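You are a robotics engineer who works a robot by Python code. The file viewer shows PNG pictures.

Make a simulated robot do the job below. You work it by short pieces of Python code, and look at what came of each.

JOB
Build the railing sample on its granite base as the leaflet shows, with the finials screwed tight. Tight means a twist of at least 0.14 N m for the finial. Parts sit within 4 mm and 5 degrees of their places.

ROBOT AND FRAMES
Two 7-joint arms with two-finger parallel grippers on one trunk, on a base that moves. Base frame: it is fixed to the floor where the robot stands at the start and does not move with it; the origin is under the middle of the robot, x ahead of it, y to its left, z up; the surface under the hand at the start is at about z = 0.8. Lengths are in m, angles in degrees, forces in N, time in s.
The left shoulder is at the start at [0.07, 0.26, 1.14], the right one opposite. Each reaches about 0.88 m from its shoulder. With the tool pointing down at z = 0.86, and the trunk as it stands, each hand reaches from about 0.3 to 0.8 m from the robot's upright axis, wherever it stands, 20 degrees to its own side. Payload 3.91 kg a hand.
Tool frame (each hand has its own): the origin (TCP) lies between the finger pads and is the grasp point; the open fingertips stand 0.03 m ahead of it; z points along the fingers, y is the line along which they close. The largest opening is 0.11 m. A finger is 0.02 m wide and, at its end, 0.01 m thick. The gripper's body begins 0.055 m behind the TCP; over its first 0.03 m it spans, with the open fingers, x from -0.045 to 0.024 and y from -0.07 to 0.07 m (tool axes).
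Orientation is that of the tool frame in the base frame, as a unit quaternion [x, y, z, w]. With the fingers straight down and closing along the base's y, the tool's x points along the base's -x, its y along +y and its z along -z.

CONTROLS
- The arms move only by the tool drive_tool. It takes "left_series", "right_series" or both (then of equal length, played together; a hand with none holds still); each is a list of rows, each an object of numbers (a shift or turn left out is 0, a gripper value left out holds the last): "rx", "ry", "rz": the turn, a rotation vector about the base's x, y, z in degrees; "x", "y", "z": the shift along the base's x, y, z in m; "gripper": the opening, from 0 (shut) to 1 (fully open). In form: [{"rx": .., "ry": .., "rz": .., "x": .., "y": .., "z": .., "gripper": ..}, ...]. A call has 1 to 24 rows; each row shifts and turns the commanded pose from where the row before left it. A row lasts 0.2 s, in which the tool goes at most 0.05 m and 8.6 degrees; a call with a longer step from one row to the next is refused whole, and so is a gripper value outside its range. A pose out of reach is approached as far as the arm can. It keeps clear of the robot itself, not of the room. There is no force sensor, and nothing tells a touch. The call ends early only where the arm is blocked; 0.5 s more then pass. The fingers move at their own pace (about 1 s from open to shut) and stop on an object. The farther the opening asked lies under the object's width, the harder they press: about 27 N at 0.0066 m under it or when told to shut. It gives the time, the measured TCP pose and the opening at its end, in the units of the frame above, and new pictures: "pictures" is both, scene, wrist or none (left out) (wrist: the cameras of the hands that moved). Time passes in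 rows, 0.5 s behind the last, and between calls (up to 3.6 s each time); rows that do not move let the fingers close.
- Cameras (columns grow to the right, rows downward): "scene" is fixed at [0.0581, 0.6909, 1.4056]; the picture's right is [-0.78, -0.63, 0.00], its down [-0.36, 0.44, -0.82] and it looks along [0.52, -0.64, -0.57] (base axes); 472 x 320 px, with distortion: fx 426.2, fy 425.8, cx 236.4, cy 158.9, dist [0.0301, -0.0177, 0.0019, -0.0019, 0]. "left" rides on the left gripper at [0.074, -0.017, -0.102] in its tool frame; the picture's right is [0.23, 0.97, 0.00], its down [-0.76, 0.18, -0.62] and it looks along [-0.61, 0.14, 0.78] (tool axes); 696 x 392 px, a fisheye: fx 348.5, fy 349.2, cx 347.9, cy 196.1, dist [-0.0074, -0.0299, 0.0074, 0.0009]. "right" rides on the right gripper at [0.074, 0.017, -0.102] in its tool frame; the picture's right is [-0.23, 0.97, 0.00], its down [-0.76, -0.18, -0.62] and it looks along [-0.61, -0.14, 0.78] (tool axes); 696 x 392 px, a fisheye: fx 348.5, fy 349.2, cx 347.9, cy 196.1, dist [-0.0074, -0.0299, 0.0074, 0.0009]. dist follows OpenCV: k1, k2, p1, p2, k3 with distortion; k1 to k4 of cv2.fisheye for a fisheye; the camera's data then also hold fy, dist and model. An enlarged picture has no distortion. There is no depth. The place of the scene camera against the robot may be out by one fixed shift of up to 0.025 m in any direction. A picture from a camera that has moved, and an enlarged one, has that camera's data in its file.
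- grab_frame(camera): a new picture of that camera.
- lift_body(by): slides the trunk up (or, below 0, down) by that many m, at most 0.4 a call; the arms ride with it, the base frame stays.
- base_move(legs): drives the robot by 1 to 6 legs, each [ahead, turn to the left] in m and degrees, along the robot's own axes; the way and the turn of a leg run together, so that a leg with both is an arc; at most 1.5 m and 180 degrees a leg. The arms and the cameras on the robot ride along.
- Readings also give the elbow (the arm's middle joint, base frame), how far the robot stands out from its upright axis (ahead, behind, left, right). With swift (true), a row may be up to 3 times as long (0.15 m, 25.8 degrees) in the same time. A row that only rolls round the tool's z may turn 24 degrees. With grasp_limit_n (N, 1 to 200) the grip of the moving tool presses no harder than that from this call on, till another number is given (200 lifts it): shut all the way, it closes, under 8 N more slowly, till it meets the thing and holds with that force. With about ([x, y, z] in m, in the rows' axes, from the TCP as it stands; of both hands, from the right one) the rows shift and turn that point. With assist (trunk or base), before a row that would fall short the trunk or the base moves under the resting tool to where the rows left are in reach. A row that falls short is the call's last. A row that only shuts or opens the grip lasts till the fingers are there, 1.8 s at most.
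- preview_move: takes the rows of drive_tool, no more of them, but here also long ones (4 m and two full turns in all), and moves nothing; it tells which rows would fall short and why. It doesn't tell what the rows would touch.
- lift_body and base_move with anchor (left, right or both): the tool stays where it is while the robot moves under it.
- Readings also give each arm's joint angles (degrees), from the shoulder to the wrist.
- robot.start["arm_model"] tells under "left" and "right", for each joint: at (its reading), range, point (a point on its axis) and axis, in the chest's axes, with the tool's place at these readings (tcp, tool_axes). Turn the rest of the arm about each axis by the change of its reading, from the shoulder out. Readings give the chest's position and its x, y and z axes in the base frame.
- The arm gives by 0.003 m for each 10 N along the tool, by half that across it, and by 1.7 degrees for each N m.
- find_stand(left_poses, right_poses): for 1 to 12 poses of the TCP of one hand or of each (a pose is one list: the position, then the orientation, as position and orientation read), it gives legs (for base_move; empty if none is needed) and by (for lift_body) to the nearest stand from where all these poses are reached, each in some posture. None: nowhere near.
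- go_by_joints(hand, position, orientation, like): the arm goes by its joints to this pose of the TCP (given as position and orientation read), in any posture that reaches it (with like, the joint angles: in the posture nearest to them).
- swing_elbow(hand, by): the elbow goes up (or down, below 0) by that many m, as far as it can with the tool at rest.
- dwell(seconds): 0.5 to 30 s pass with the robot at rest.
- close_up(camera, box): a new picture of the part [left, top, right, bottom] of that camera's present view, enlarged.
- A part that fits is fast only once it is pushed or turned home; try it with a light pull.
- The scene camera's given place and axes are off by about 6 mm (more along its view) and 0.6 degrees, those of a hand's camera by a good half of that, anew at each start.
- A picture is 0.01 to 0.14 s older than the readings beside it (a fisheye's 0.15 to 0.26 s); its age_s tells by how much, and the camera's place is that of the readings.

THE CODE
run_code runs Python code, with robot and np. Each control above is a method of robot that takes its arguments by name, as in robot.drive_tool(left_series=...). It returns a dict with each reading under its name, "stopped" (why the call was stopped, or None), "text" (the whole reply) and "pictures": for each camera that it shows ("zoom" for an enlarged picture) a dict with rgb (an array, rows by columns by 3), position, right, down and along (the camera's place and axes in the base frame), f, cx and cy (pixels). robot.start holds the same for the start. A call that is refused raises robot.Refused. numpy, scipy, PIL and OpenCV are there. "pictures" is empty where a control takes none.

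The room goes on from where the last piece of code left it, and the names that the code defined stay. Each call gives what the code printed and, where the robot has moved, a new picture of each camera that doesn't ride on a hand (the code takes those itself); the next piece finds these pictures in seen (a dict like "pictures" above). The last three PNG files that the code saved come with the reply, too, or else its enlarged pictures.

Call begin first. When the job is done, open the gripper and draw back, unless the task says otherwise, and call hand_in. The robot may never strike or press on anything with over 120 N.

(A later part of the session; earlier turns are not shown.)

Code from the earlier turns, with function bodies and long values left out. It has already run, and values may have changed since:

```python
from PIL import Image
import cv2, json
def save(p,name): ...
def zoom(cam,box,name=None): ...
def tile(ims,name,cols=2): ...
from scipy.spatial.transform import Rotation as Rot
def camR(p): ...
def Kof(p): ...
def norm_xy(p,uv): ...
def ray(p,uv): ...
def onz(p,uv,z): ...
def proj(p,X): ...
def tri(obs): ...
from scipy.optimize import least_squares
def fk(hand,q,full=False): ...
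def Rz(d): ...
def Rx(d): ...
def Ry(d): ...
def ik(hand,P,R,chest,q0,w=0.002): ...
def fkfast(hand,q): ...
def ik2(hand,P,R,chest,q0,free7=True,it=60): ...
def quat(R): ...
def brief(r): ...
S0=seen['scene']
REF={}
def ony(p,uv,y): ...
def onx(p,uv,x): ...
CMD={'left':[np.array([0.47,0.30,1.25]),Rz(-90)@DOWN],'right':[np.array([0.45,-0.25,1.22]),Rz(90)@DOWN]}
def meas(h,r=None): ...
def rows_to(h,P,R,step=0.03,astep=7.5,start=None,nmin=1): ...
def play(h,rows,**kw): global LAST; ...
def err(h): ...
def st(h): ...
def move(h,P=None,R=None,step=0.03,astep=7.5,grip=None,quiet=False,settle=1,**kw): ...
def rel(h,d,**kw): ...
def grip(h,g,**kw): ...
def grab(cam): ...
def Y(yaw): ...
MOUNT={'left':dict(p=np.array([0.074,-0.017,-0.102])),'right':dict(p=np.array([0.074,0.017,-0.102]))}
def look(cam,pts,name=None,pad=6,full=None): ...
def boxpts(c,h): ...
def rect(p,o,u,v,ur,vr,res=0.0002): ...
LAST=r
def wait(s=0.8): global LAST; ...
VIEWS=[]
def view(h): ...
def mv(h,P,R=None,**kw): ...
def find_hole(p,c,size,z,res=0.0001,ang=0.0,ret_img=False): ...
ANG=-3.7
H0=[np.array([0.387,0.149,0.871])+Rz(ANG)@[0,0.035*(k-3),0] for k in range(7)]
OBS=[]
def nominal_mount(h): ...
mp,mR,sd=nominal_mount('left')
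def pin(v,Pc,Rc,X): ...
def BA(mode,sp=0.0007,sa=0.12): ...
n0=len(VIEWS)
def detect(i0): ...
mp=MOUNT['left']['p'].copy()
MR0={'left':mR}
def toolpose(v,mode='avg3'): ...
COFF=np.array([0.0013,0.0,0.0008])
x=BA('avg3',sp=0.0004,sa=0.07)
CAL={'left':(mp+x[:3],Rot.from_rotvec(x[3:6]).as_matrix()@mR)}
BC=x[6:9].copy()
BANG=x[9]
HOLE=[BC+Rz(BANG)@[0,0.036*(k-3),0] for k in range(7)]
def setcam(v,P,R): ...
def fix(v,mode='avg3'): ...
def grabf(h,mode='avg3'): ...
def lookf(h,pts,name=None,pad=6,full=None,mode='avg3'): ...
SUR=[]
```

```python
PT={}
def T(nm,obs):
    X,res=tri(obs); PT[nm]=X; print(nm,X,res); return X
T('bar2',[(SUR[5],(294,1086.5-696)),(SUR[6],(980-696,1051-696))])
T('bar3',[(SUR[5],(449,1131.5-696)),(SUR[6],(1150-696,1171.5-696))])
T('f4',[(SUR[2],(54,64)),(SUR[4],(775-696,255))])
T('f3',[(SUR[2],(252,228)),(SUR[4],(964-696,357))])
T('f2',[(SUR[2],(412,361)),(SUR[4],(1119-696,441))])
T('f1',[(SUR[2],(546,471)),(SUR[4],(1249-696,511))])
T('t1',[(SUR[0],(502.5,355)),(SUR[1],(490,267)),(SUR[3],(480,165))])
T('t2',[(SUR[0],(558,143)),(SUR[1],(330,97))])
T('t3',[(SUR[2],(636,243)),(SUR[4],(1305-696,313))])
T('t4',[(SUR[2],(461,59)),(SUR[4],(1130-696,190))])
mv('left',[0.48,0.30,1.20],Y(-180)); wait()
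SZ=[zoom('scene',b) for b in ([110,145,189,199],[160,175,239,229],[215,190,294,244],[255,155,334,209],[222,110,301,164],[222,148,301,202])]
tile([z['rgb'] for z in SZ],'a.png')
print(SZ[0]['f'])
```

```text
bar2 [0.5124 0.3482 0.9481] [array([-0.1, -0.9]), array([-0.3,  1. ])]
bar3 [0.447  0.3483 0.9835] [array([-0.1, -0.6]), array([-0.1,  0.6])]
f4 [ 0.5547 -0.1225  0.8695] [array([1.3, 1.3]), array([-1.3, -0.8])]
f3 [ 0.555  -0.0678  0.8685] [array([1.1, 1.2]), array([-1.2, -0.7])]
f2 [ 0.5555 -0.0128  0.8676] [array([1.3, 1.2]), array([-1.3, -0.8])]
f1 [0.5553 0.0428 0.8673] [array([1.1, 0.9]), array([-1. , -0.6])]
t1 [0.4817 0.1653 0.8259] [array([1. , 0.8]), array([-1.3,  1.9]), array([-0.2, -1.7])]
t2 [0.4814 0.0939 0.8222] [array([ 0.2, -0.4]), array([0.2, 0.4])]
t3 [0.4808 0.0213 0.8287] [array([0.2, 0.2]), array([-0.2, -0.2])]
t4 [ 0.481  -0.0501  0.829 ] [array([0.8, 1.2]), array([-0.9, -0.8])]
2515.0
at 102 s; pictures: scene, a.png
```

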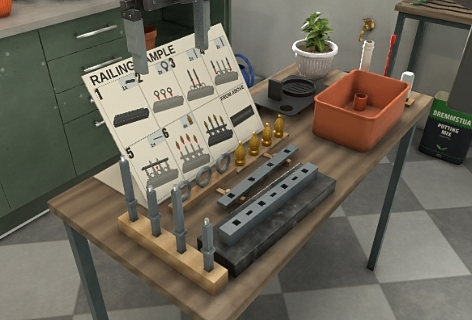

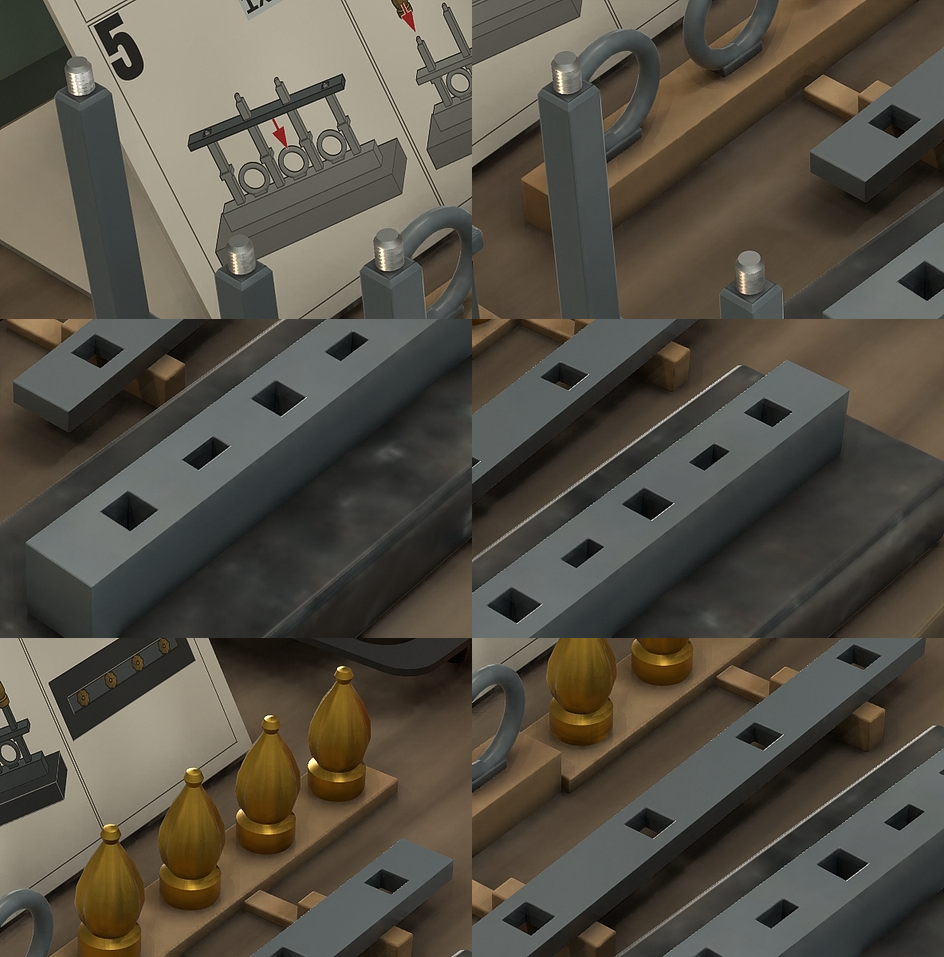

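```python
so=[(SZ[2],(129,511.5-319),HOLE[6],3),(SZ[2],(206,452.5-319),HOLE[5],3),(SZ[2],(278.5,398.5-319),HOLE[4],3),(SZ[2],(346.5,346-319),HOLE[3],3),
(SZ[3],(515-472,605-319),HOLE[4],3),(SZ[3],(582.5-472,553-319),HOLE[3],3),(SZ[3],(647.5-472,504-319),HOLE[2],3),(SZ[3],(709-472,457-319),HOLE[1],3),(SZ[3],(768-472,412-319),HOLE[0],3),
(SZ[0],(238.5,241),PT['bar2'],1),(SZ[0],(387.5,235),PT['bar3'],1),
(SZ[4],(110,828-638),PT['f1'],.4),(SZ[4],(193,772-638),PT['f2'],.4),(SZ[4],(270.5,719-638),PT['f3'],.4),(SZ[4],(343.5,669-638),PT['f4'],.4),
(SZ[5],(529-472,917.5-638),PT['t1'],.3),(SZ[5],(649.5-472,823-638),PT['t2'],.1),(SZ[5],(758.5-472,736-638),PT['t3'],.3),(SZ[5],(858-472,657-638),PT['t4'],.3)]
SP0=np.array(S0['position']); SR0=Rot.from_matrix(camR(S0)).as_matrix()
def f(x):
    R=Rot.from_rotvec(x[3:]).as_matrix()@SR0; P=SP0+x[:3]
    return np.r_[np.concatenate([(pin(v,P,R,X)[0]-uv)*w for v,uv,X,w in so]),x[:3]/0.03]
s=least_squares(f,np.zeros(6)); print(s.x[:3],np.degrees(s.x[3:])); print((s.fun[:-3].reshape(-1,2)/np.array([o[3] for o in so])[:,None]).round(1).tolist())
SCAL=[SP0+s.x[:3],Rot.from_rotvec(s.x[3:]).as_matrix()@SR0]
def fixs(v): setcam(v,SCAL[0].copy(),SCAL[1]); v['cam']='scene'; return v
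for z in SZ+[S0]+list(REF.values()): fixs(z)
def looks(pts,name=None,pad=3):
    uv=proj(S0,pts); c=(uv.min(0)+uv.max(0))/2; hs=(uv.max(0)-uv.min(0))/2+pad
    w=max(hs[0],hs[1]*472/320,39.5); h=w*320/472
    c=np.clip(c,[w,h],[472-w,320-h])
    return fixs(zoom('scene',[int(round(t)) for t in (c[0]-w,c[1]-h,c[0]+w,c[1]+h)],name))
T('bar1',[(SUR[6],(782-696,1060-696)),(SZ[0],(78.5,63))])
T('bar2',[(SUR[5],(294,1086.5-696)),(SUR[6],(980-696,1051-696)),(SZ[0],(238.5,241))])
T('bar3',[(SUR[5],(449,1131.5-696)),(SUR[6],(1150-696,1171.5-696)),(SZ[0],(387.5,235))])
T('bar4',[(SUR[5],(618,1051-696)),(SZ[1],(749-472,258))])
T('t1',[(SUR[0],(502.5,355)),(SUR[1],(490,267)),(SUR[3],(480,165)),(SZ[5],(529-472,917.5-638))])
T('t2',[(SUR[0],(558,143)),(SUR[1],(330,97)),(SZ[5],(649.5-472,823-638))])
T('t3',[(SUR[2],(636,243)),(SUR[4],(1305-696,313)),(SZ[5],(758.5-472,736-638))])
T('t4',[(SUR[2],(461,59)),(SUR[4],(1130-696,190)),(SZ[5],(858-472,657-638))])
T('ringholder corner',[(SUR[0],(300,541)),(SUR[1],(533,547)),(SUR[3],(577,423))])
SR=looks(boxpts([0.555,0.17,0.85],[0.005,0.085,0.03]))
ims=[rect(v,[0.555,0,0],[0,-1,0],[0,0,-1],(-0.28,-0.06),(-0.89,-0.80),0.0002) for v in (SUR[3],SUR[1],SR)]
tile(ims,'a.png',cols=1)
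```

```text
[-0.002   0.0143  0.0008] [-0.2121  1.6267 -0.7027]
[[0.2, -1.0], [-0.2, 0.1], [-0.1, -0.7], [0.6, -0.1], [-0.8, -0.3], [0.2, 0.0], [0.2, -0.1], [0.4, 0.3], [0.1, 1.0], [-4.1, 2.2], [1.8, 4.5], [-5.5, 1.3], [-4.7, -0.2], [-3.5, -1.0], [-3.4, -1.2], [-5.3, 0.8], [-5.4, 8.8], [-1.6, -4.2], [-2.5, -3.9]]
bar1 [0.5763 0.3479 0.9828] [array([ 3.7, -1.7]), array([-3.9, -1.8])]
bar2 [0.5121 0.3475 0.9487] [array([-0.3, -1.3]), array([1.1, 0.9]), array([-1.9, -0.3])]
bar3 [0.4474 0.3479 0.9841] [array([-1.4,  0. ]), array([-0.2,  1. ]), array([1.8, 1.2])]
bar4 [0.383  0.3466 0.9496] [array([-2.9,  2.1]), array([5. , 1.6])]
t1 [0.4812 0.1647 0.8267] [array([2.7, 0.6]), array([-0.9,  0.5]), array([-0.3, -2.5]), array([-3.2, -1.1])]
t2 [0.481  0.0927 0.8259] [array([ 2.9, -0.1]), array([-1. , -0.3]), array([-2.3, -0.2])]
t3 [0.4808 0.0212 0.827 ] [array([ 0.2, -0.4]), array([ 0.3, -1.6]), array([-1.8, -0.9])]
t4 [ 0.4811 -0.0507  0.8271] [array([0.6, 0. ]), array([-0.4, -2.7]), array([-2.1, -0.8])]
ringholder corner [0.5407 0.2668 0.8199] [array([0.4, 1.3]), array([-1.5,  0.2]), array([ 0.2, -0.9])]
at 102 s; pictures: a.png
```

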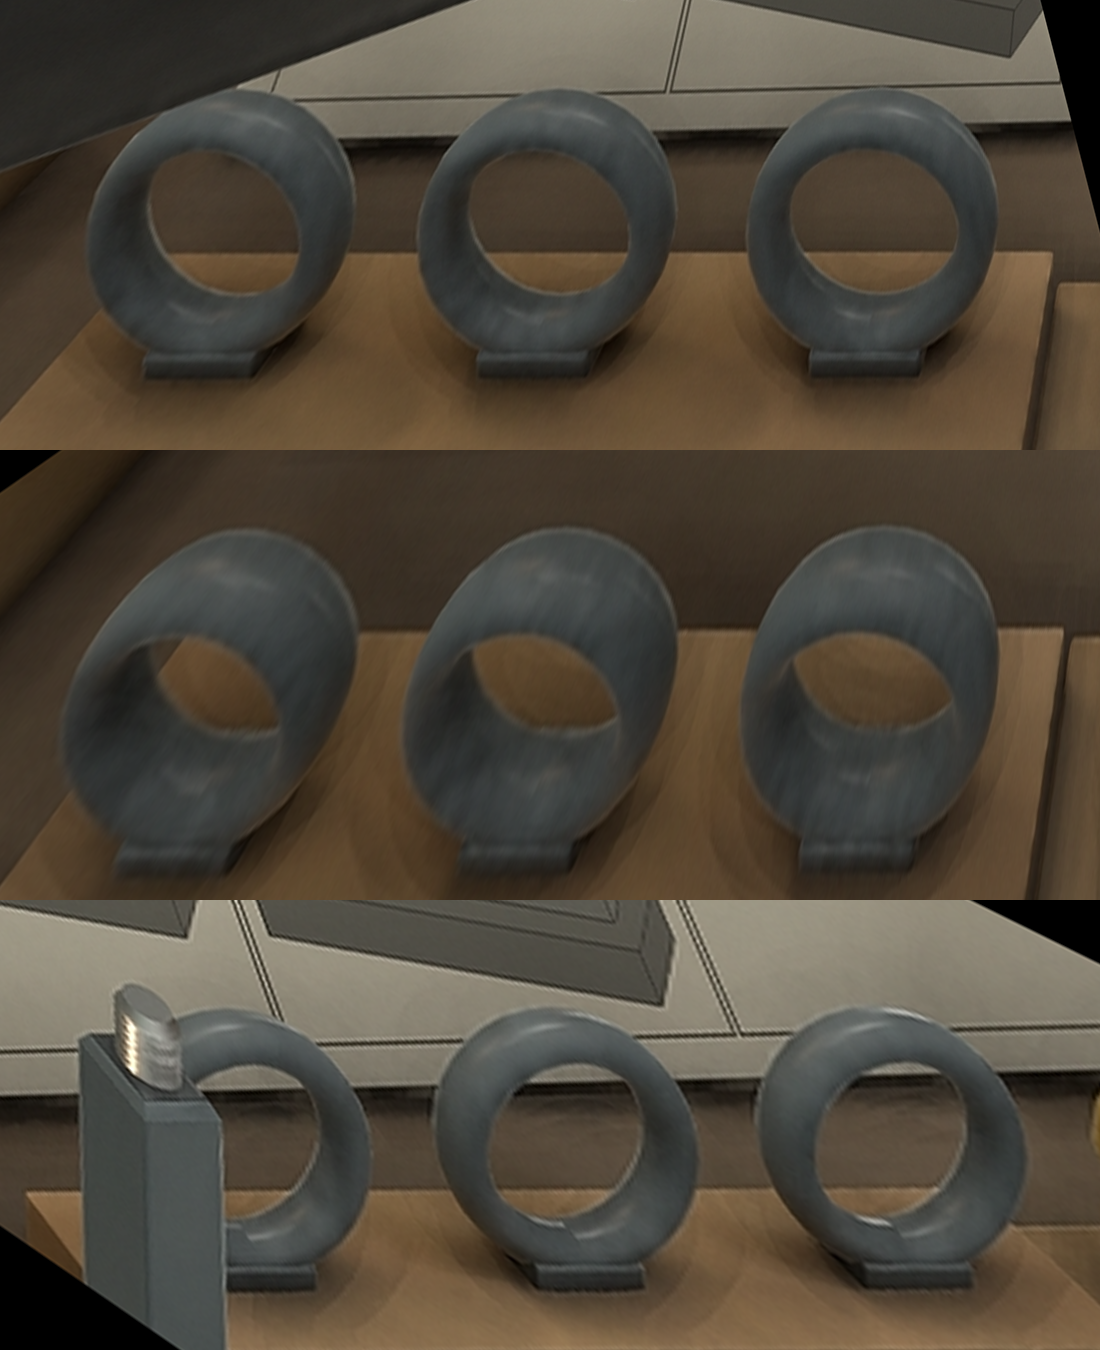

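```python
for z in SZ+[SR]: print(z['f'],z['cx'],z['cy'],z['rgb'].shape)
TOP0=[np.array([0.481,0.1647-0.072*k,0.827]) for k in range(4)]
AV=VIEWS+SUR+SZ+[SR]
iS=len(VIEWS)+len(SUR)
O2=[]
for i,v in enumerate(AV):
    for k in range(7):
        f=find_hole(v,HOLE[k],(0.0128,0.0128) if k%2==0 else (0.007,0.0151),BC[2],ang=BANG)
        if f: O2.append((i,'h%d'%k,proj(v,f[0])[0],0.0001))
    for k in range(4):
        f=find_hole(v,TOP0[k],(0.0135,0.0135),0.827,ang=0)
        if f:
            O2.append((i,'t%d'%(k+1),proj(v,f[0])[0],0.00015))
            if i>=len(VIEWS): print(i,k,f[0],np.array(f[1])*1000)
nV=len(VIEWS)
man={'bar1':[(nV+6,(86,364)),(iS,(78.5,63))],'bar2':[(nV+5,(294,390.5)),(nV+6,(284,355)),(iS,(238.5,241))],'bar3':[(nV+5,(449,435.5)),(nV+6,(454,475.5)),(iS,(387.5,235))],
'f4':[(nV+2,(54,64)),(nV+4,(79,255)),(iS+4,(343.5,31))],'f3':[(nV+2,(252,228)),(nV+4,(268,357)),(iS+4,(270.5,81))],'f2':[(nV+2,(412,361)),(nV+4,(423,441)),(iS+4,(193,134))],'f1':[(nV+2,(546,471)),(nV+4,(553,511)),(iS+4,(110,190))],
'ringholder corner':[(nV,(300,541)),(nV+1,(533,547)),(nV+3,(577,423)),(iS+1,(77,196))]}
for nm,l in man.items():
    for i,uv in l: O2.append((i,nm,np.array(uv,float),0.0006))
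from collections import Counter
print(Counter(o[1] for o in O2), sum(o[0]>=iS for o in O2))
Image.fromarray(SZ[1]['rgb']).resize((944,638),Image.BICUBIC).save('a.png')
```

```text
2515.0 747.1 82.3 (319, 472, 3)
2518.7 453.5 -95.0 (319, 472, 3)
2522.5 128.7 -184.4 (319, 472, 3)
2515.0 -107.0 23.3 (319, 472, 3)
2515.0 87.6 288.8 (319, 472, 3)
2518.7 87.4 64.2 (319, 472, 3)
2027.8 406.1 80.5 (319, 472, 3)
21 0 [0.4824 0.1643 0.827 ] [13.6 13.7]
21 1 [0.4824 0.0926 0.827 ] [13.8 13.8]
22 0 [0.4809 0.1648 0.827 ] [13.6 13.8]
22 1 [0.4811 0.0929 0.827 ] [13.8 13.8]
23 2 [0.4814 0.0209 0.827 ] [13.9 13.8]
24 0 [0.4818 0.1649 0.827 ] [13.7 13.7]
25 2 [0.482  0.0213 0.827 ] [13.7 13.6]
25 3 [ 0.4821 -0.0504  0.827 ] [13.6 13.8]
29 0 [0.4799 0.1652 0.827 ] [13.4 13.8]
30 0 [0.4799 0.1652 0.827 ] [13.4 13.8]
31 2 [0.4803 0.021  0.827 ] [13.3 13.8]
32 3 [ 0.4803 -0.0513  0.827 ] [13.3 13.7]
33 0 [0.4799 0.1652 0.827 ] [13.3 13.8]
33 1 [0.48   0.0933 0.827 ] [13.3 13.8]
33 2 [0.4802 0.0211 0.827 ] [13.3 13.8]
34 0 [0.4799 0.1652 0.827 ] [13.4 13.8]
Counter({'h2': 23, 'h3': 21, 'h4': 20, 'h1': 17, 't1': 15, 't2': 15, 'h5': 13, 'h6': 13, 'h0': 12, 't3': 7, 'ringholder corner': 4, 'bar2': 3, 'bar3': 3, 'f4': 3, 'f3': 3, 'f2': 3, 'f1': 3, 't4': 2, 'bar1': 2}) 25
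at 102 s; pictures: a.png
```

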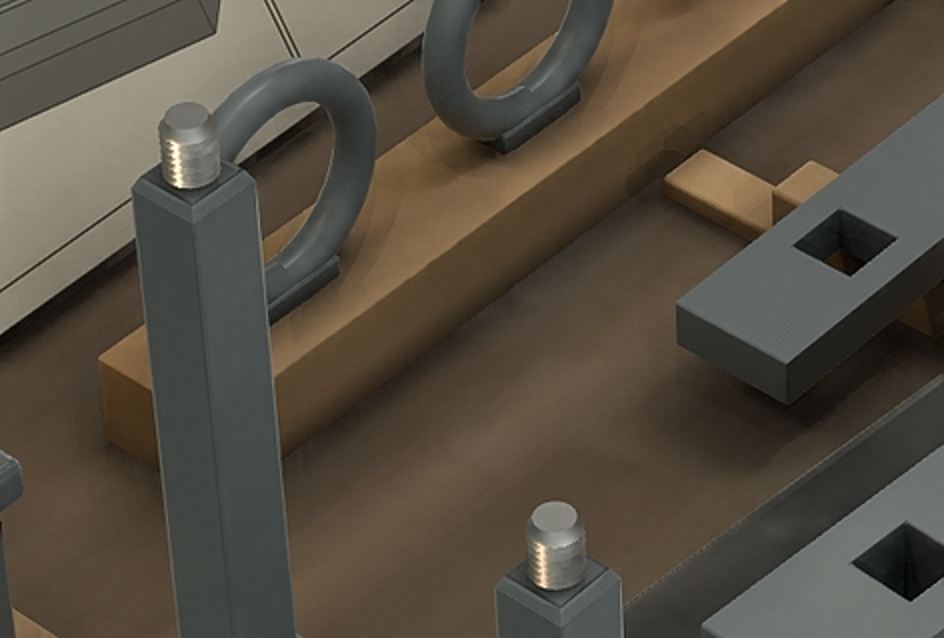

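```python
O2=[o for o in O2 if not(o[1]=='ringholder corner' and o[0]>=iS)]
names=sorted(set(o[1] for o in O2 if o[1][0] not in 'ht'))
def jBA(sf=0.01,show=True):
    TP=[toolpose(v) for v in AV[:iS]]; n=iS
    idx=np.array([o[0] for o in O2]); uv=np.array([o[2] for o in O2]); sg=np.array([o[3] for o in O2])
    F=np.array([AV[i]['f'] for i in idx]); C=np.array([[AV[i]['cx'],AV[i]['cy']] for i in idx])
    TPp=np.array([t[0] for t in TP]); TPr=np.array([t[1] for t in TP])
    def pts(x):
        d={}
        for k in range(7): d['h%d'%k]=x[14:17]+Rz(x[17])@[0,x[18]*(k-3),0]
        for k in range(4): d['t%d'%(k+1)]=x[19:22]+Rz(x[22])@[0,-2*x[18]*(k-1.5),0]
        for j,nm in enumerate(names): d[nm]=x[23+3*j:26+3*j]
        return d
    m=23+3*len(names)
    def f(x):
        E=x[m:].reshape(-1,6); R=Rot.from_rotvec(E[:,3:]).as_matrix()@TPr; P=TPp+E[:,:3]
        Pc=P+R@(mp+x[:3]); Rc=R@Rot.from_rotvec(x[3:6]).as_matrix()@mR
        ns=len(AV)-n
        Pc=np.r_[Pc,np.tile(SP0+x[6:9],(ns,1))]; Rc=np.r_[Rc,np.tile(Rot.from_rotvec(x[9:12]).as_matrix()@SR0,(ns,1,1))]
        d=pts(x); X=np.array([d[o[1]] for o in O2])
        c=np.einsum('ni,nij->nj',X-Pc[idx],Rc[idx]); fs=np.where(idx<n,1+x[12],1+x[13])
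        r=((F*fs)[:,None]*c[:,:2]/c[:,2:]+C-uv)*(c[:,2]/F/sg)[:,None]
        return np.r_[r.ravel(),(E[:,:3]/0.0004).ravel(),(np.degrees(E[:,3:])/0.07).ravel(),x[:3]/0.004,np.degrees(x[3:6])/0.4,x[6:9]/0.02,x[12:14]/sf]
    x0=np.r_[np.zeros(14),BC,BANG,0.036,0.481,0.057,0.827,0,np.concatenate([PT[nm] for nm in names]),np.zeros(6*n)]
    s=least_squares(f,x0,x_scale='jac'); x=s.x; sd=np.sqrt(np.diag(np.linalg.inv(s.jac.T@s.jac)))
    print('cost',s.cost,'mount',x[:3]*1000,np.degrees(x[3:6]),'scene',x[6:9]*1000,np.degrees(x[9:12]),'f',x[12:14],sd[12:14])
    print('base',x[14:19],'top',x[19:23]); d=pts(x)
    for nm in names: print(nm,d[nm])
    r=s.fun[:2*len(O2)].reshape(-1,2)*sg[:,None]*1000
    print([(o[0],o[1],rr.round(2).tolist()) for o,rr in zip(O2,r) if np.abs(rr).max()>0.3])
    return x,d
xa,da=jBA(1e-5); xb,db=jBA(0.02)
```

```text
cost 62.144634788800694 mount [ 5.0472 -1.1162 -2.6614] [-0.2192 -0.1091 -0.0087] scene [-17.3475  10.9757   4.8585] [ 0.3724  0.6914 -0.3398] f [-0. -0.] [0. 0.]
base [ 0.3885  0.1471  0.8667 -3.7587  0.036 ] top [0.4819 0.0571 0.8267 0.0446]
bar1 [0.5767 0.3466 0.9853]
bar2 [0.5123 0.3465 0.9501]
bar3 [0.4475 0.3465 0.9851]
f1 [0.5543 0.0427 0.8697]
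f2 [ 0.5548 -0.0126  0.8693]
f3 [ 0.5547 -0.0675  0.8694]
f4 [ 0.5546 -0.1223  0.87  ]
ringholder corner [0.5406 0.2664 0.8207]
[(26, 'bar2', [-0.42, -0.26]), (27, 'bar2', [0.06, 0.46]), (26, 'bar3', [-0.32, -0.16]), (23, 'f2', [0.41, -0.13]), (25, 'f2', [-0.53, 0.26]), (23, 'f1', [0.45, -0.12]), (25, 'f1', [-0.66, 0.46]), (32, 'f1', [0.12, 0.39]), (22, 'ringholder corner', [0.02, -0.31])]
cost 62.097602271552084 mount [ 4.9865 -1.1021 -2.6047] [-0.2182 -0.1082 -0.0104] scene [-17.2739  10.8184   4.7783] [ 0.3742  0.6925 -0.3359] f [-0.0004 -0.0003] [0.0013 0.0055]
base [ 0.3885  0.1471  0.8667 -3.7577  0.036 ] top [0.4819 0.0571 0.8267 0.0459]
bar1 [0.5767 0.3466 0.9853]
bar2 [0.5123 0.3466 0.9501]
bar3 [0.4474 0.3465 0.9851]
f1 [0.5543 0.0427 0.8697]
f2 [ 0.5548 -0.0126  0.8693]
f3 [ 0.5548 -0.0675  0.8695]
f4 [ 0.5546 -0.1223  0.87  ]
ringholder corner [0.5407 0.2664 0.8206]
[(26, 'bar2', [-0.42, -0.26]), (27, 'bar2', [0.06, 0.46]), (26, 'bar3', [-0.32, -0.16]), (23, 'f2', [0.4, -0.13]), (25, 'f2', [-0.53, 0.26]), (23, 'f1', [0.45, -0.12]), (25, 'f1', [-0.66, 0.46]), (32, 'f1', [0.13, 0.39]), (22, 'ringholder corner', [0.02, -0.3])]
at 102 s; pictures: none, as the robot has not moved
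```

```python
x=xa
CAL['left']=(mp+x[:3],Rot.from_rotvec(x[3:6]).as_matrix()@mR)
SCAL=[SP0+x[6:9],Rot.from_rotvec(x[9:12]).as_matrix()@SR0]
BC=x[14:17].copy(); BANG=x[17]; HOLE=[BC+Rz(BANG)@[0,0.036*(k-3),0] for k in range(7)]
PT.update(da); TOPC=x[19:22].copy()
for v in VIEWS+SUR: fix(v)
for z in SZ+[S0,SR]+list(REF.values()): fixs(z)
def grid(im,ur,vr,res,step=0.01,su=1,sv=1,ou=0,ov=0):
    im=np.ascontiguousarray(im.copy())
    for u in np.arange(np.ceil(ur[0]/step)*step,ur[1],step):
        c=int(round((u-ur[0])/res)); cv2.line(im,(c,0),(c,8),(255,255,0),1); cv2.putText(im,f'{(ou+su*u)*1000:.0f}',(c-10,20),0,0.35,(255,255,0),1)
        im[::6,min(c,im.shape[1]-1)]=(255,255,0)
    for v in np.arange(np.ceil(vr[0]/step)*step,vr[1],step):
        c=int(round((v-vr[0])/res)); cv2.line(im,(0,c),(8,c),(255,255,0),1); cv2.putText(im,f'{(ov+sv*v)*1000:.0f}',(10,c+4),0,0.35,(255,255,0),1)
        im[min(c,im.shape[0]-1),::6]=(255,255,0)
    return im
def rx_(v,x,yr,zr,res=0.0002,step=0.01):  # plane x=const, seen from the robot (y to the left)
    ur=(-yr[1],-yr[0]); vr=(-zr[1],-zr[0]); return grid(rect(v,[x,0,0],[0,-1,0],[0,0,-1],ur,vr,res),ur,vr,res,step,-1,-1)
def ry_(v,y,xr,zr,res=0.0002,step=0.01):
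    vr=(-zr[1],-zr[0]); return grid(rect(v,[0,y,0],[1,0,0],[0,0,-1],xr,vr,res),xr,vr,res,step,1,-1)
def rz_(v,z,xr,yr,res=0.0002,step=0.01):
    vr=(-yr[1],-yr[0]); return grid(rect(v,[0,0,z],[1,0,0],[0,-1,0],xr,vr,res),xr,vr,res,step,1,-1)
a=looks(boxpts([0.4475,0.3465,0.945],[0.01,0.01,0.045])); b=looks(boxpts([0.4475,0.3465,0.86],[0.01,0.01,0.045]))
tile([ry_(a,0.3525,(0.42,0.475),(0.82,1.0)),ry_(b,0.3525,(0.42,0.475),(0.82,1.0)),ry_(SUR[5],0.3405,(0.42,0.475),(0.82,1.0)),ry_(SUR[6],0.3405,(0.485,0.54),(0.82,1.0))],'a.png',cols=4)
# finial seen square-on from the scene camera
def rfacing(v,c,hw,zr,res=0.0001,step=0.005):
    d=np.array(c)-v['position']; d[2]=0; d/=np.linalg.norm(d); u=np.array([d[1],-d[0],0]); vr=(-zr[1],-zr[0])
    return grid(rect(v,[c[0],c[1],0],u,[0,0,-1],(-hw,hw),vr,res),(-hw,hw),vr,res,step,1,-1)
c=looks(boxpts([0.5547,0.015,0.84],[0.01,0.04,0.035]))
d=looks(boxpts([0.554,0.171,0.84],[0.01,0.03,0.035]))
tile([rfacing(c,PT['f1'],0.025,(0.795,0.88)),rx_(d,0.554,(0.14,0.20),(0.795,0.88),0.0001,0.005),rx_(SUR[3],0.554,(0.14,0.20),(0.795,0.88),0.0001,0.005)],'b.png',cols=3)
```

```text
at 102 s; pictures: a.png, b.png
```

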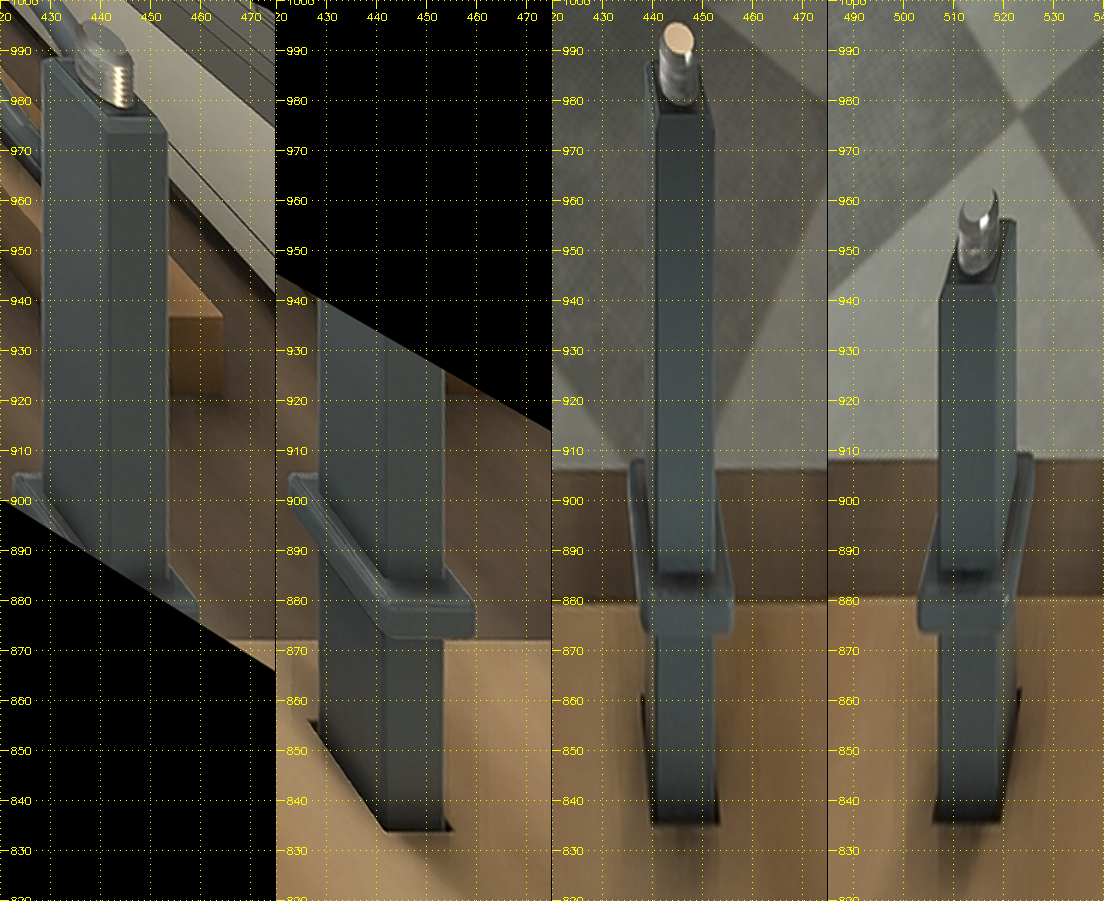

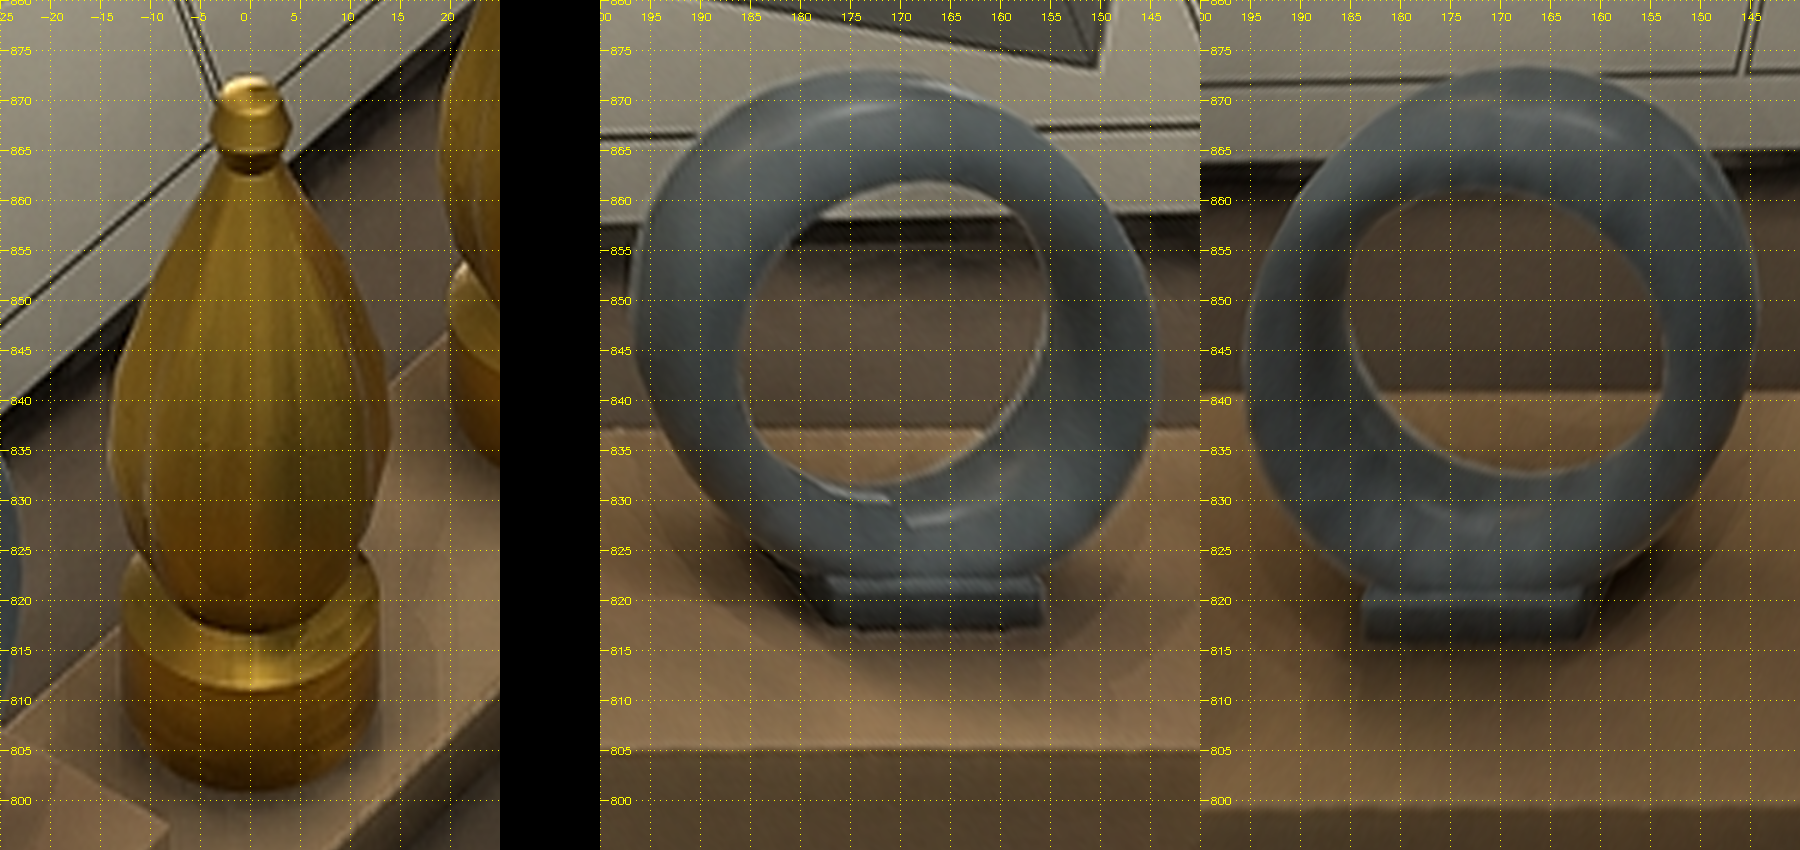

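```python
def mw(h,P=None,R=None,**kw):
    kw.setdefault('quiet',True); kw.setdefault('settle',0)
    return move(h,None if P is None else np.array(P,float)-COFF,R,**kw)
def W(h): return CMD[h][0]+COFF
RING=[np.array([0.5545,y,0.8462]) for y in (0.1042,0.1702,0.2362)]
def draw(v,polys,col=(255,0,0),im=None,sc=1):
    im=np.ascontiguousarray((v['rgb'] if im is None else im).copy())
    for pl in polys:
        uv=(proj(v,pl)+0.5)*sc-0.5; cv2.polylines(im,[np.round(uv*16).astype(np.int32)],False,col,1,cv2.LINE_AA,4)
    return im
def circ(c,u,v,r,n=48):
    t=np.linspace(0,2*np.pi,n); return np.array(c)+r*(np.cos(t)[:,None]*u+np.sin(t)[:,None]*np.array(v))
def torus_sil(v,c,R,Rm=0.0205,rt=0.0036):
    t=np.linspace(0,2*np.pi,72); C=c+Rm*(np.cos(t)[:,None]*R[:,1]+np.sin(t)[:,None]*R[:,2]); Tn=-np.sin(t)[:,None]*R[:,1]+np.cos(t)[:,None]*R[:,2]
    n=np.cross(Tn,C-v['position']); n/=np.linalg.norm(n,axis=1,keepdims=True)
    return [C+rt*n,C-rt*n]
def boxl(c,R,h):
    c=np.array(c); P=lambda a,b,d:c+R@(np.array(h)*[a,b,d])
    L=[[P(-1,-1,d),P(1,-1,d),P(1,1,d),P(-1,1,d),P(-1,-1,d)] for d in(-1,1)]+[[P(a,b,-1),P(a,b,1)] for a in(-1,1) for b in(-1,1)]
    return [np.array(l) for l in L]
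def fingers(P,R,gap):
    return sum([boxl(P+R@[0,s*(gap/2+0.005),0.015],R,[0.01,0.005,0.015]) for s in(-1,1)],[])
mw('left',[0.50,0.12,1.10],Y(-270)); 
mw('left',[0.5545,0.1042,0.96],Y(-270),grip=0.27); mw('left',[0.5545,0.1042,0.91],step=0.02); wait(); st('left')
a=lookf('left',boxpts([0.5545,0.1042,0.865],[0.03,0.025,0.04]))
b=looks(boxpts([0.5545,0.1042,0.87],[0.03,0.025,0.05]))
g=LAST['left_finger_gap']
Image.fromarray(draw(a,torus_sil(a,RING[0],np.eye(3))+fingers(*a['tool'],g))).save('a.png')
Image.fromarray(draw(b,torus_sil(b,RING[0],np.eye(3))+fingers(*a['tool'],g),im=cv2.resize(b['rgb'],None,fx=2,fy=2,interpolation=cv2.INTER_CUBIC),sc=2)).save('b.png')
print(a['tool'])
```

```text
left [0.5542 0.1028 0.9099] err mm [ 1.  -1.4  0.7] deg [-0.    0.   -0.16] gap 0.0298 q [  89    5 -128   76  -53    7 -106] t 109.1
(array([0.5543, 0.1037, 0.9102]), array([[-0.0012, -1.    , -0.0009],
       [-1.    ,  0.0012,  0.0007],
       [-0.0007,  0.0009, -1.    ]]))
at 109 s; pictures: scene, a.png, b.png
```

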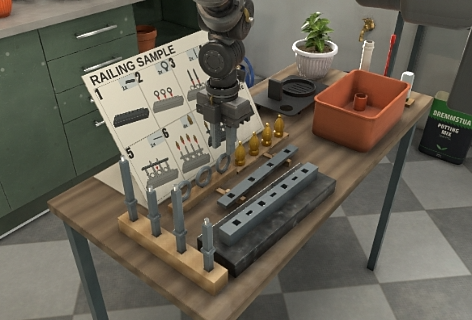

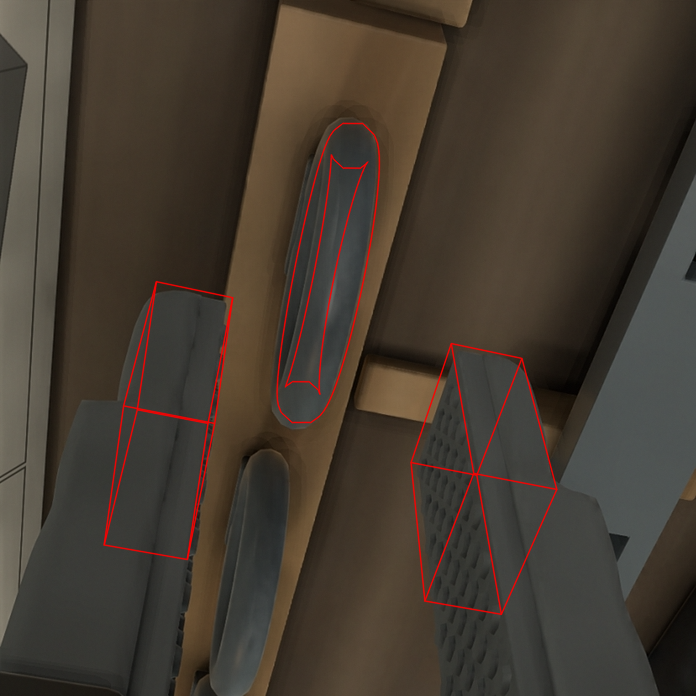

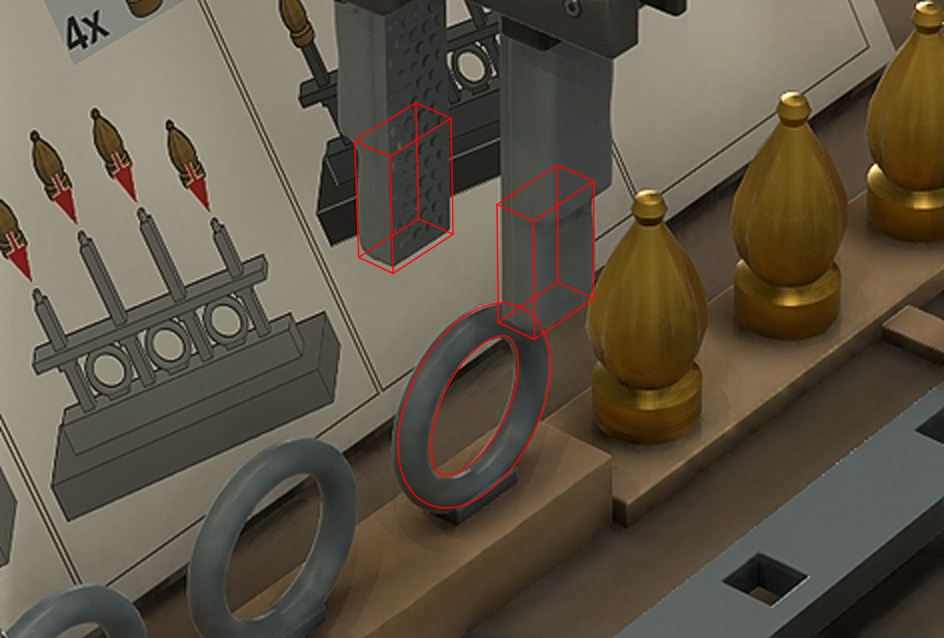

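```python
def up2(v,sc=2): return cv2.resize(v['rgb'],None,fx=sc,fy=sc,interpolation=cv2.INTER_CUBIC)
mw('left',[0.5550,0.1045,0.8545],step=0.012); wait(0.5); st('left')
grip('left',0.12); grip('left',0.0); wait(0.5); st('left')
a=lookf('left',boxpts([0.5545,0.1042,0.84],[0.02,0.025,0.03]),'a.png')
b=looks(boxpts([0.5545,0.1042,0.85],[0.03,0.025,0.03])); Image.fromarray(up2(b)).save('b.png')
```

```text
left [0.5538 0.1044 0.8555] err mm [ 0.1 -0.1  1.8] deg [-0.    0.   -0.16] gap 0.0298 q [  82    3 -128   68  -51    6 -110] t 111.0
left [0.5539 0.1043 0.8553] err mm [ 0.2 -0.2  1.6] deg [-0.    0.   -0.16] gap 0.0127 q [  82    3 -128   67  -51    6 -110] t 111.6
left [0.5537 0.1042 0.8556] err mm [-0.  -0.3  1.9] deg [ 0.08  0.08 -0.16] gap 0.0079 q [  82    3 -128   67  -51    6 -110] t 112.2
left [0.5539 0.1041 0.8556] err mm [ 0.2 -0.4  1.9] deg [-0.    0.   -0.16] gap 0.0079 q [  82    3 -128   67  -51    6 -110] t 112.7
at 113 s; pictures: scene, a.png, b.png
```

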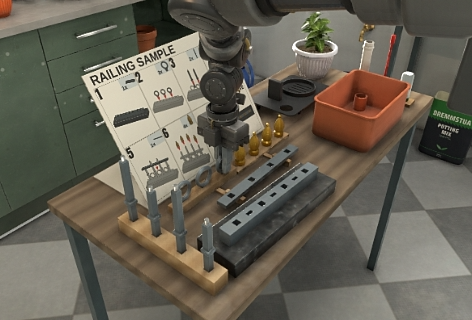

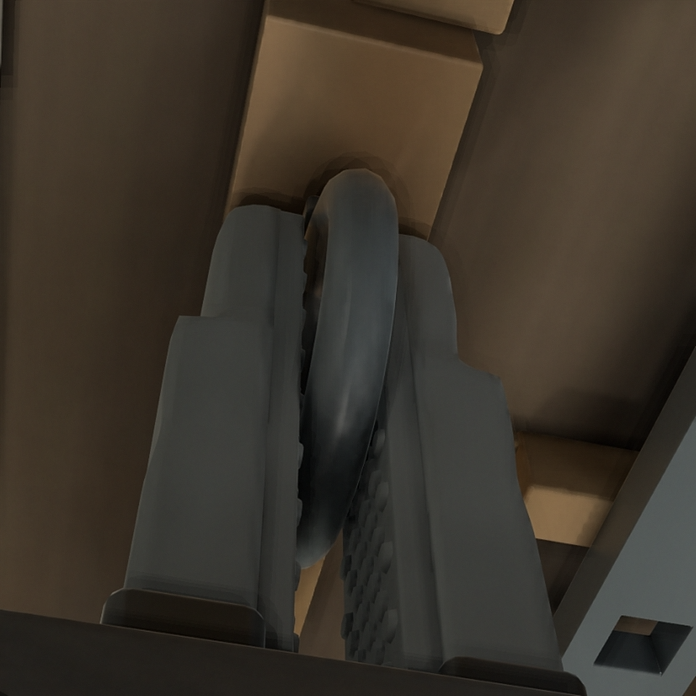

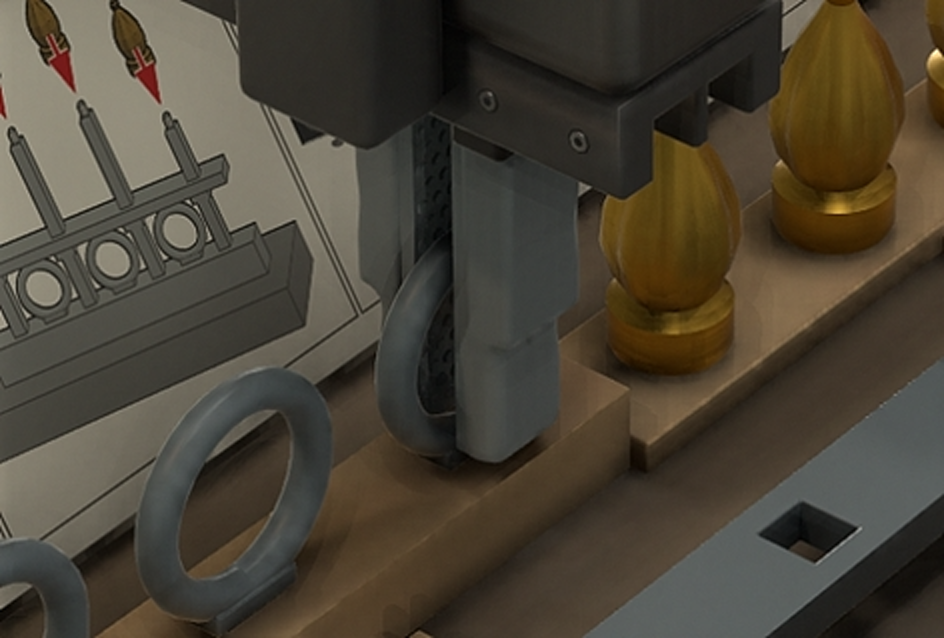

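```python
rel('left',[0,0,0.03],step=0.008); 
b=looks(boxpts([0.5545,0.1042,0.85],[0.03,0.025,0.03])); Image.fromarray(up2(b)).save('c.png')
rel('left',[0,0,0.07],quiet=True)
RB=Y(90+BANG)
mw('left',[HOLE[1][0],HOLE[1][1],0.9545],RB); mw('left',[HOLE[1][0],HOLE[1][1],0.925],RB,step=0.015); wait(); st('left')
def pair(c,hw=0.016,h='left'):
    a=lookf(h,boxpts(c,[hw,hw,hw])); b=looks(boxpts(c,[hw,hw,hw])); return a,b
a,b=pair(HOLE[1]+[0,0,0.008]); save(a,'a.png'); Image.fromarray(up2(b)).save('b.png'); print(a['tool'],a['f'])
```

```text
left [0.5559 0.1043 0.8856] err mm [ 2.2 -0.2  1.9] deg [-0.    0.   -0.16] gap 0.0079 q [  85    4 -127   72  -53    6 -109] t 113.9
left [0.3847 0.077  0.9242] err mm [ 2.2  1.8 -0. ] deg [-0.08 -0.08  0.11] gap 0.0079 q [  87    6 -121  112  -62  -14  -80] t 118.4
(array([0.3835, 0.0759, 0.9246]), array([[-0.0645, -0.9979,  0.0012],
       [-0.9979,  0.0645, -0.0006],
       [ 0.0005, -0.0012, -1.    ]])) 2151.7
at 118 s; pictures: scene, c.png, a.png, b.png
```

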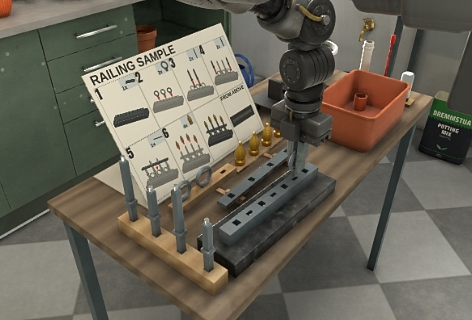

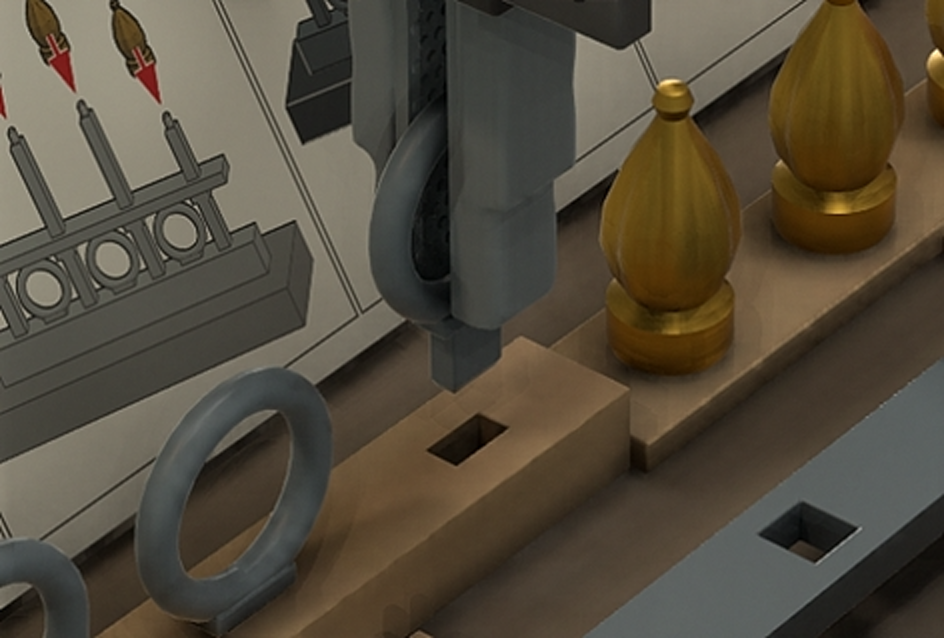

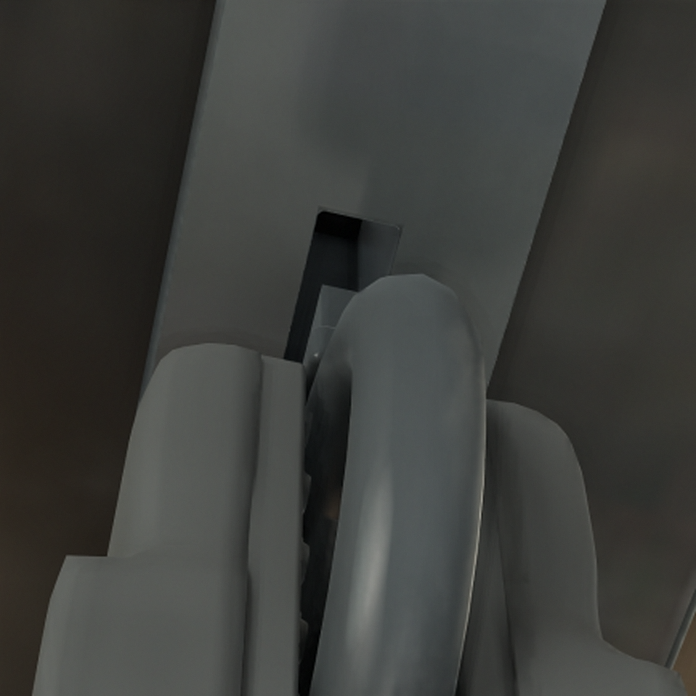

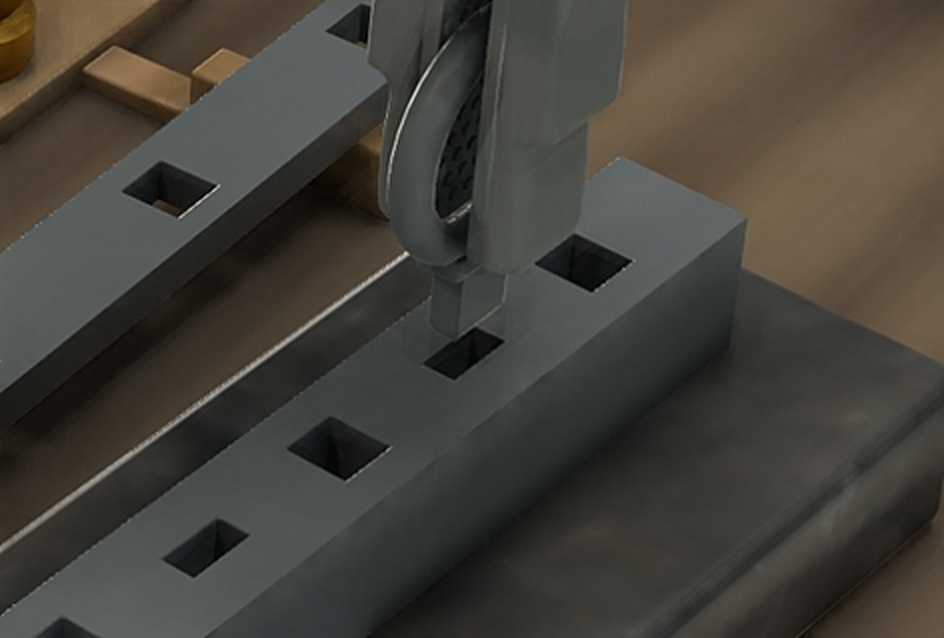

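```python
def crop(v,c,hw,sc,polys=(),gain=1.0,cols=None,ticks=10):
    # enlarged crop round 3D point c, with pixel ticks
    uv=proj(v,c)[0]; x0,y0=int(uv[0]-hw),int(uv[1]-hw)
    M=np.array([[sc,0,(-x0+0.5)*sc-0.5],[0,sc,(-y0+0.5)*sc-0.5]],float)
    im=cv2.warpAffine(v['rgb'],M,(2*hw*sc,2*hw*sc),flags=cv2.INTER_CUBIC)
    im=np.clip(im.astype(float)*gain,0,255).astype(np.uint8)
    for j,pl in enumerate(polys):
        q=(proj(v,pl)-[x0,y0]+0.5)*sc-0.5; cv2.polylines(im,[np.round(q*16).astype(np.int32)],False,(255,0,0) if cols is None else cols[j],1,cv2.LINE_AA,4)
    v['crop']=(x0,y0,sc)
    return im
def uncrop(v,q):
    x0,y0,sc=v['crop']; return (np.array(q,float)+0.5)/sc-0.5+[x0,y0]
RBm=Rz(BANG)
def rectl(c,R,hx,hy): return [np.array([np.array(c)+R@[a*hx,b*hy,0] for a,b in((-1,-1),(1,-1),(1,1),(-1,1),(-1,-1))])]
mw('left',[HOLE[1][0],HOLE[1][1],0.9185],RB); wait(); st('left')
a,b=pair(HOLE[1]+[0,0,0.004])
hl=rectl(HOLE[1],RBm,0.0035,0.00755)
tile([crop(a,HOLE[1],116,3,hl,1.8),crop(b,HOLE[1]+[0,0,0.004],43,8,hl,1.8)],'a.png')
print(a['tool'][0])
```

```text
left [0.3832 0.0757 0.918 ] err mm [0.7 0.5 0.3] deg [-0.08 -0.08  0.11] gap 0.0078 q [  86    6 -121  112  -62  -15  -80] t 119.8
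[0.3839 0.0758 0.918 ]
at 120 s; pictures: scene, a.png
```

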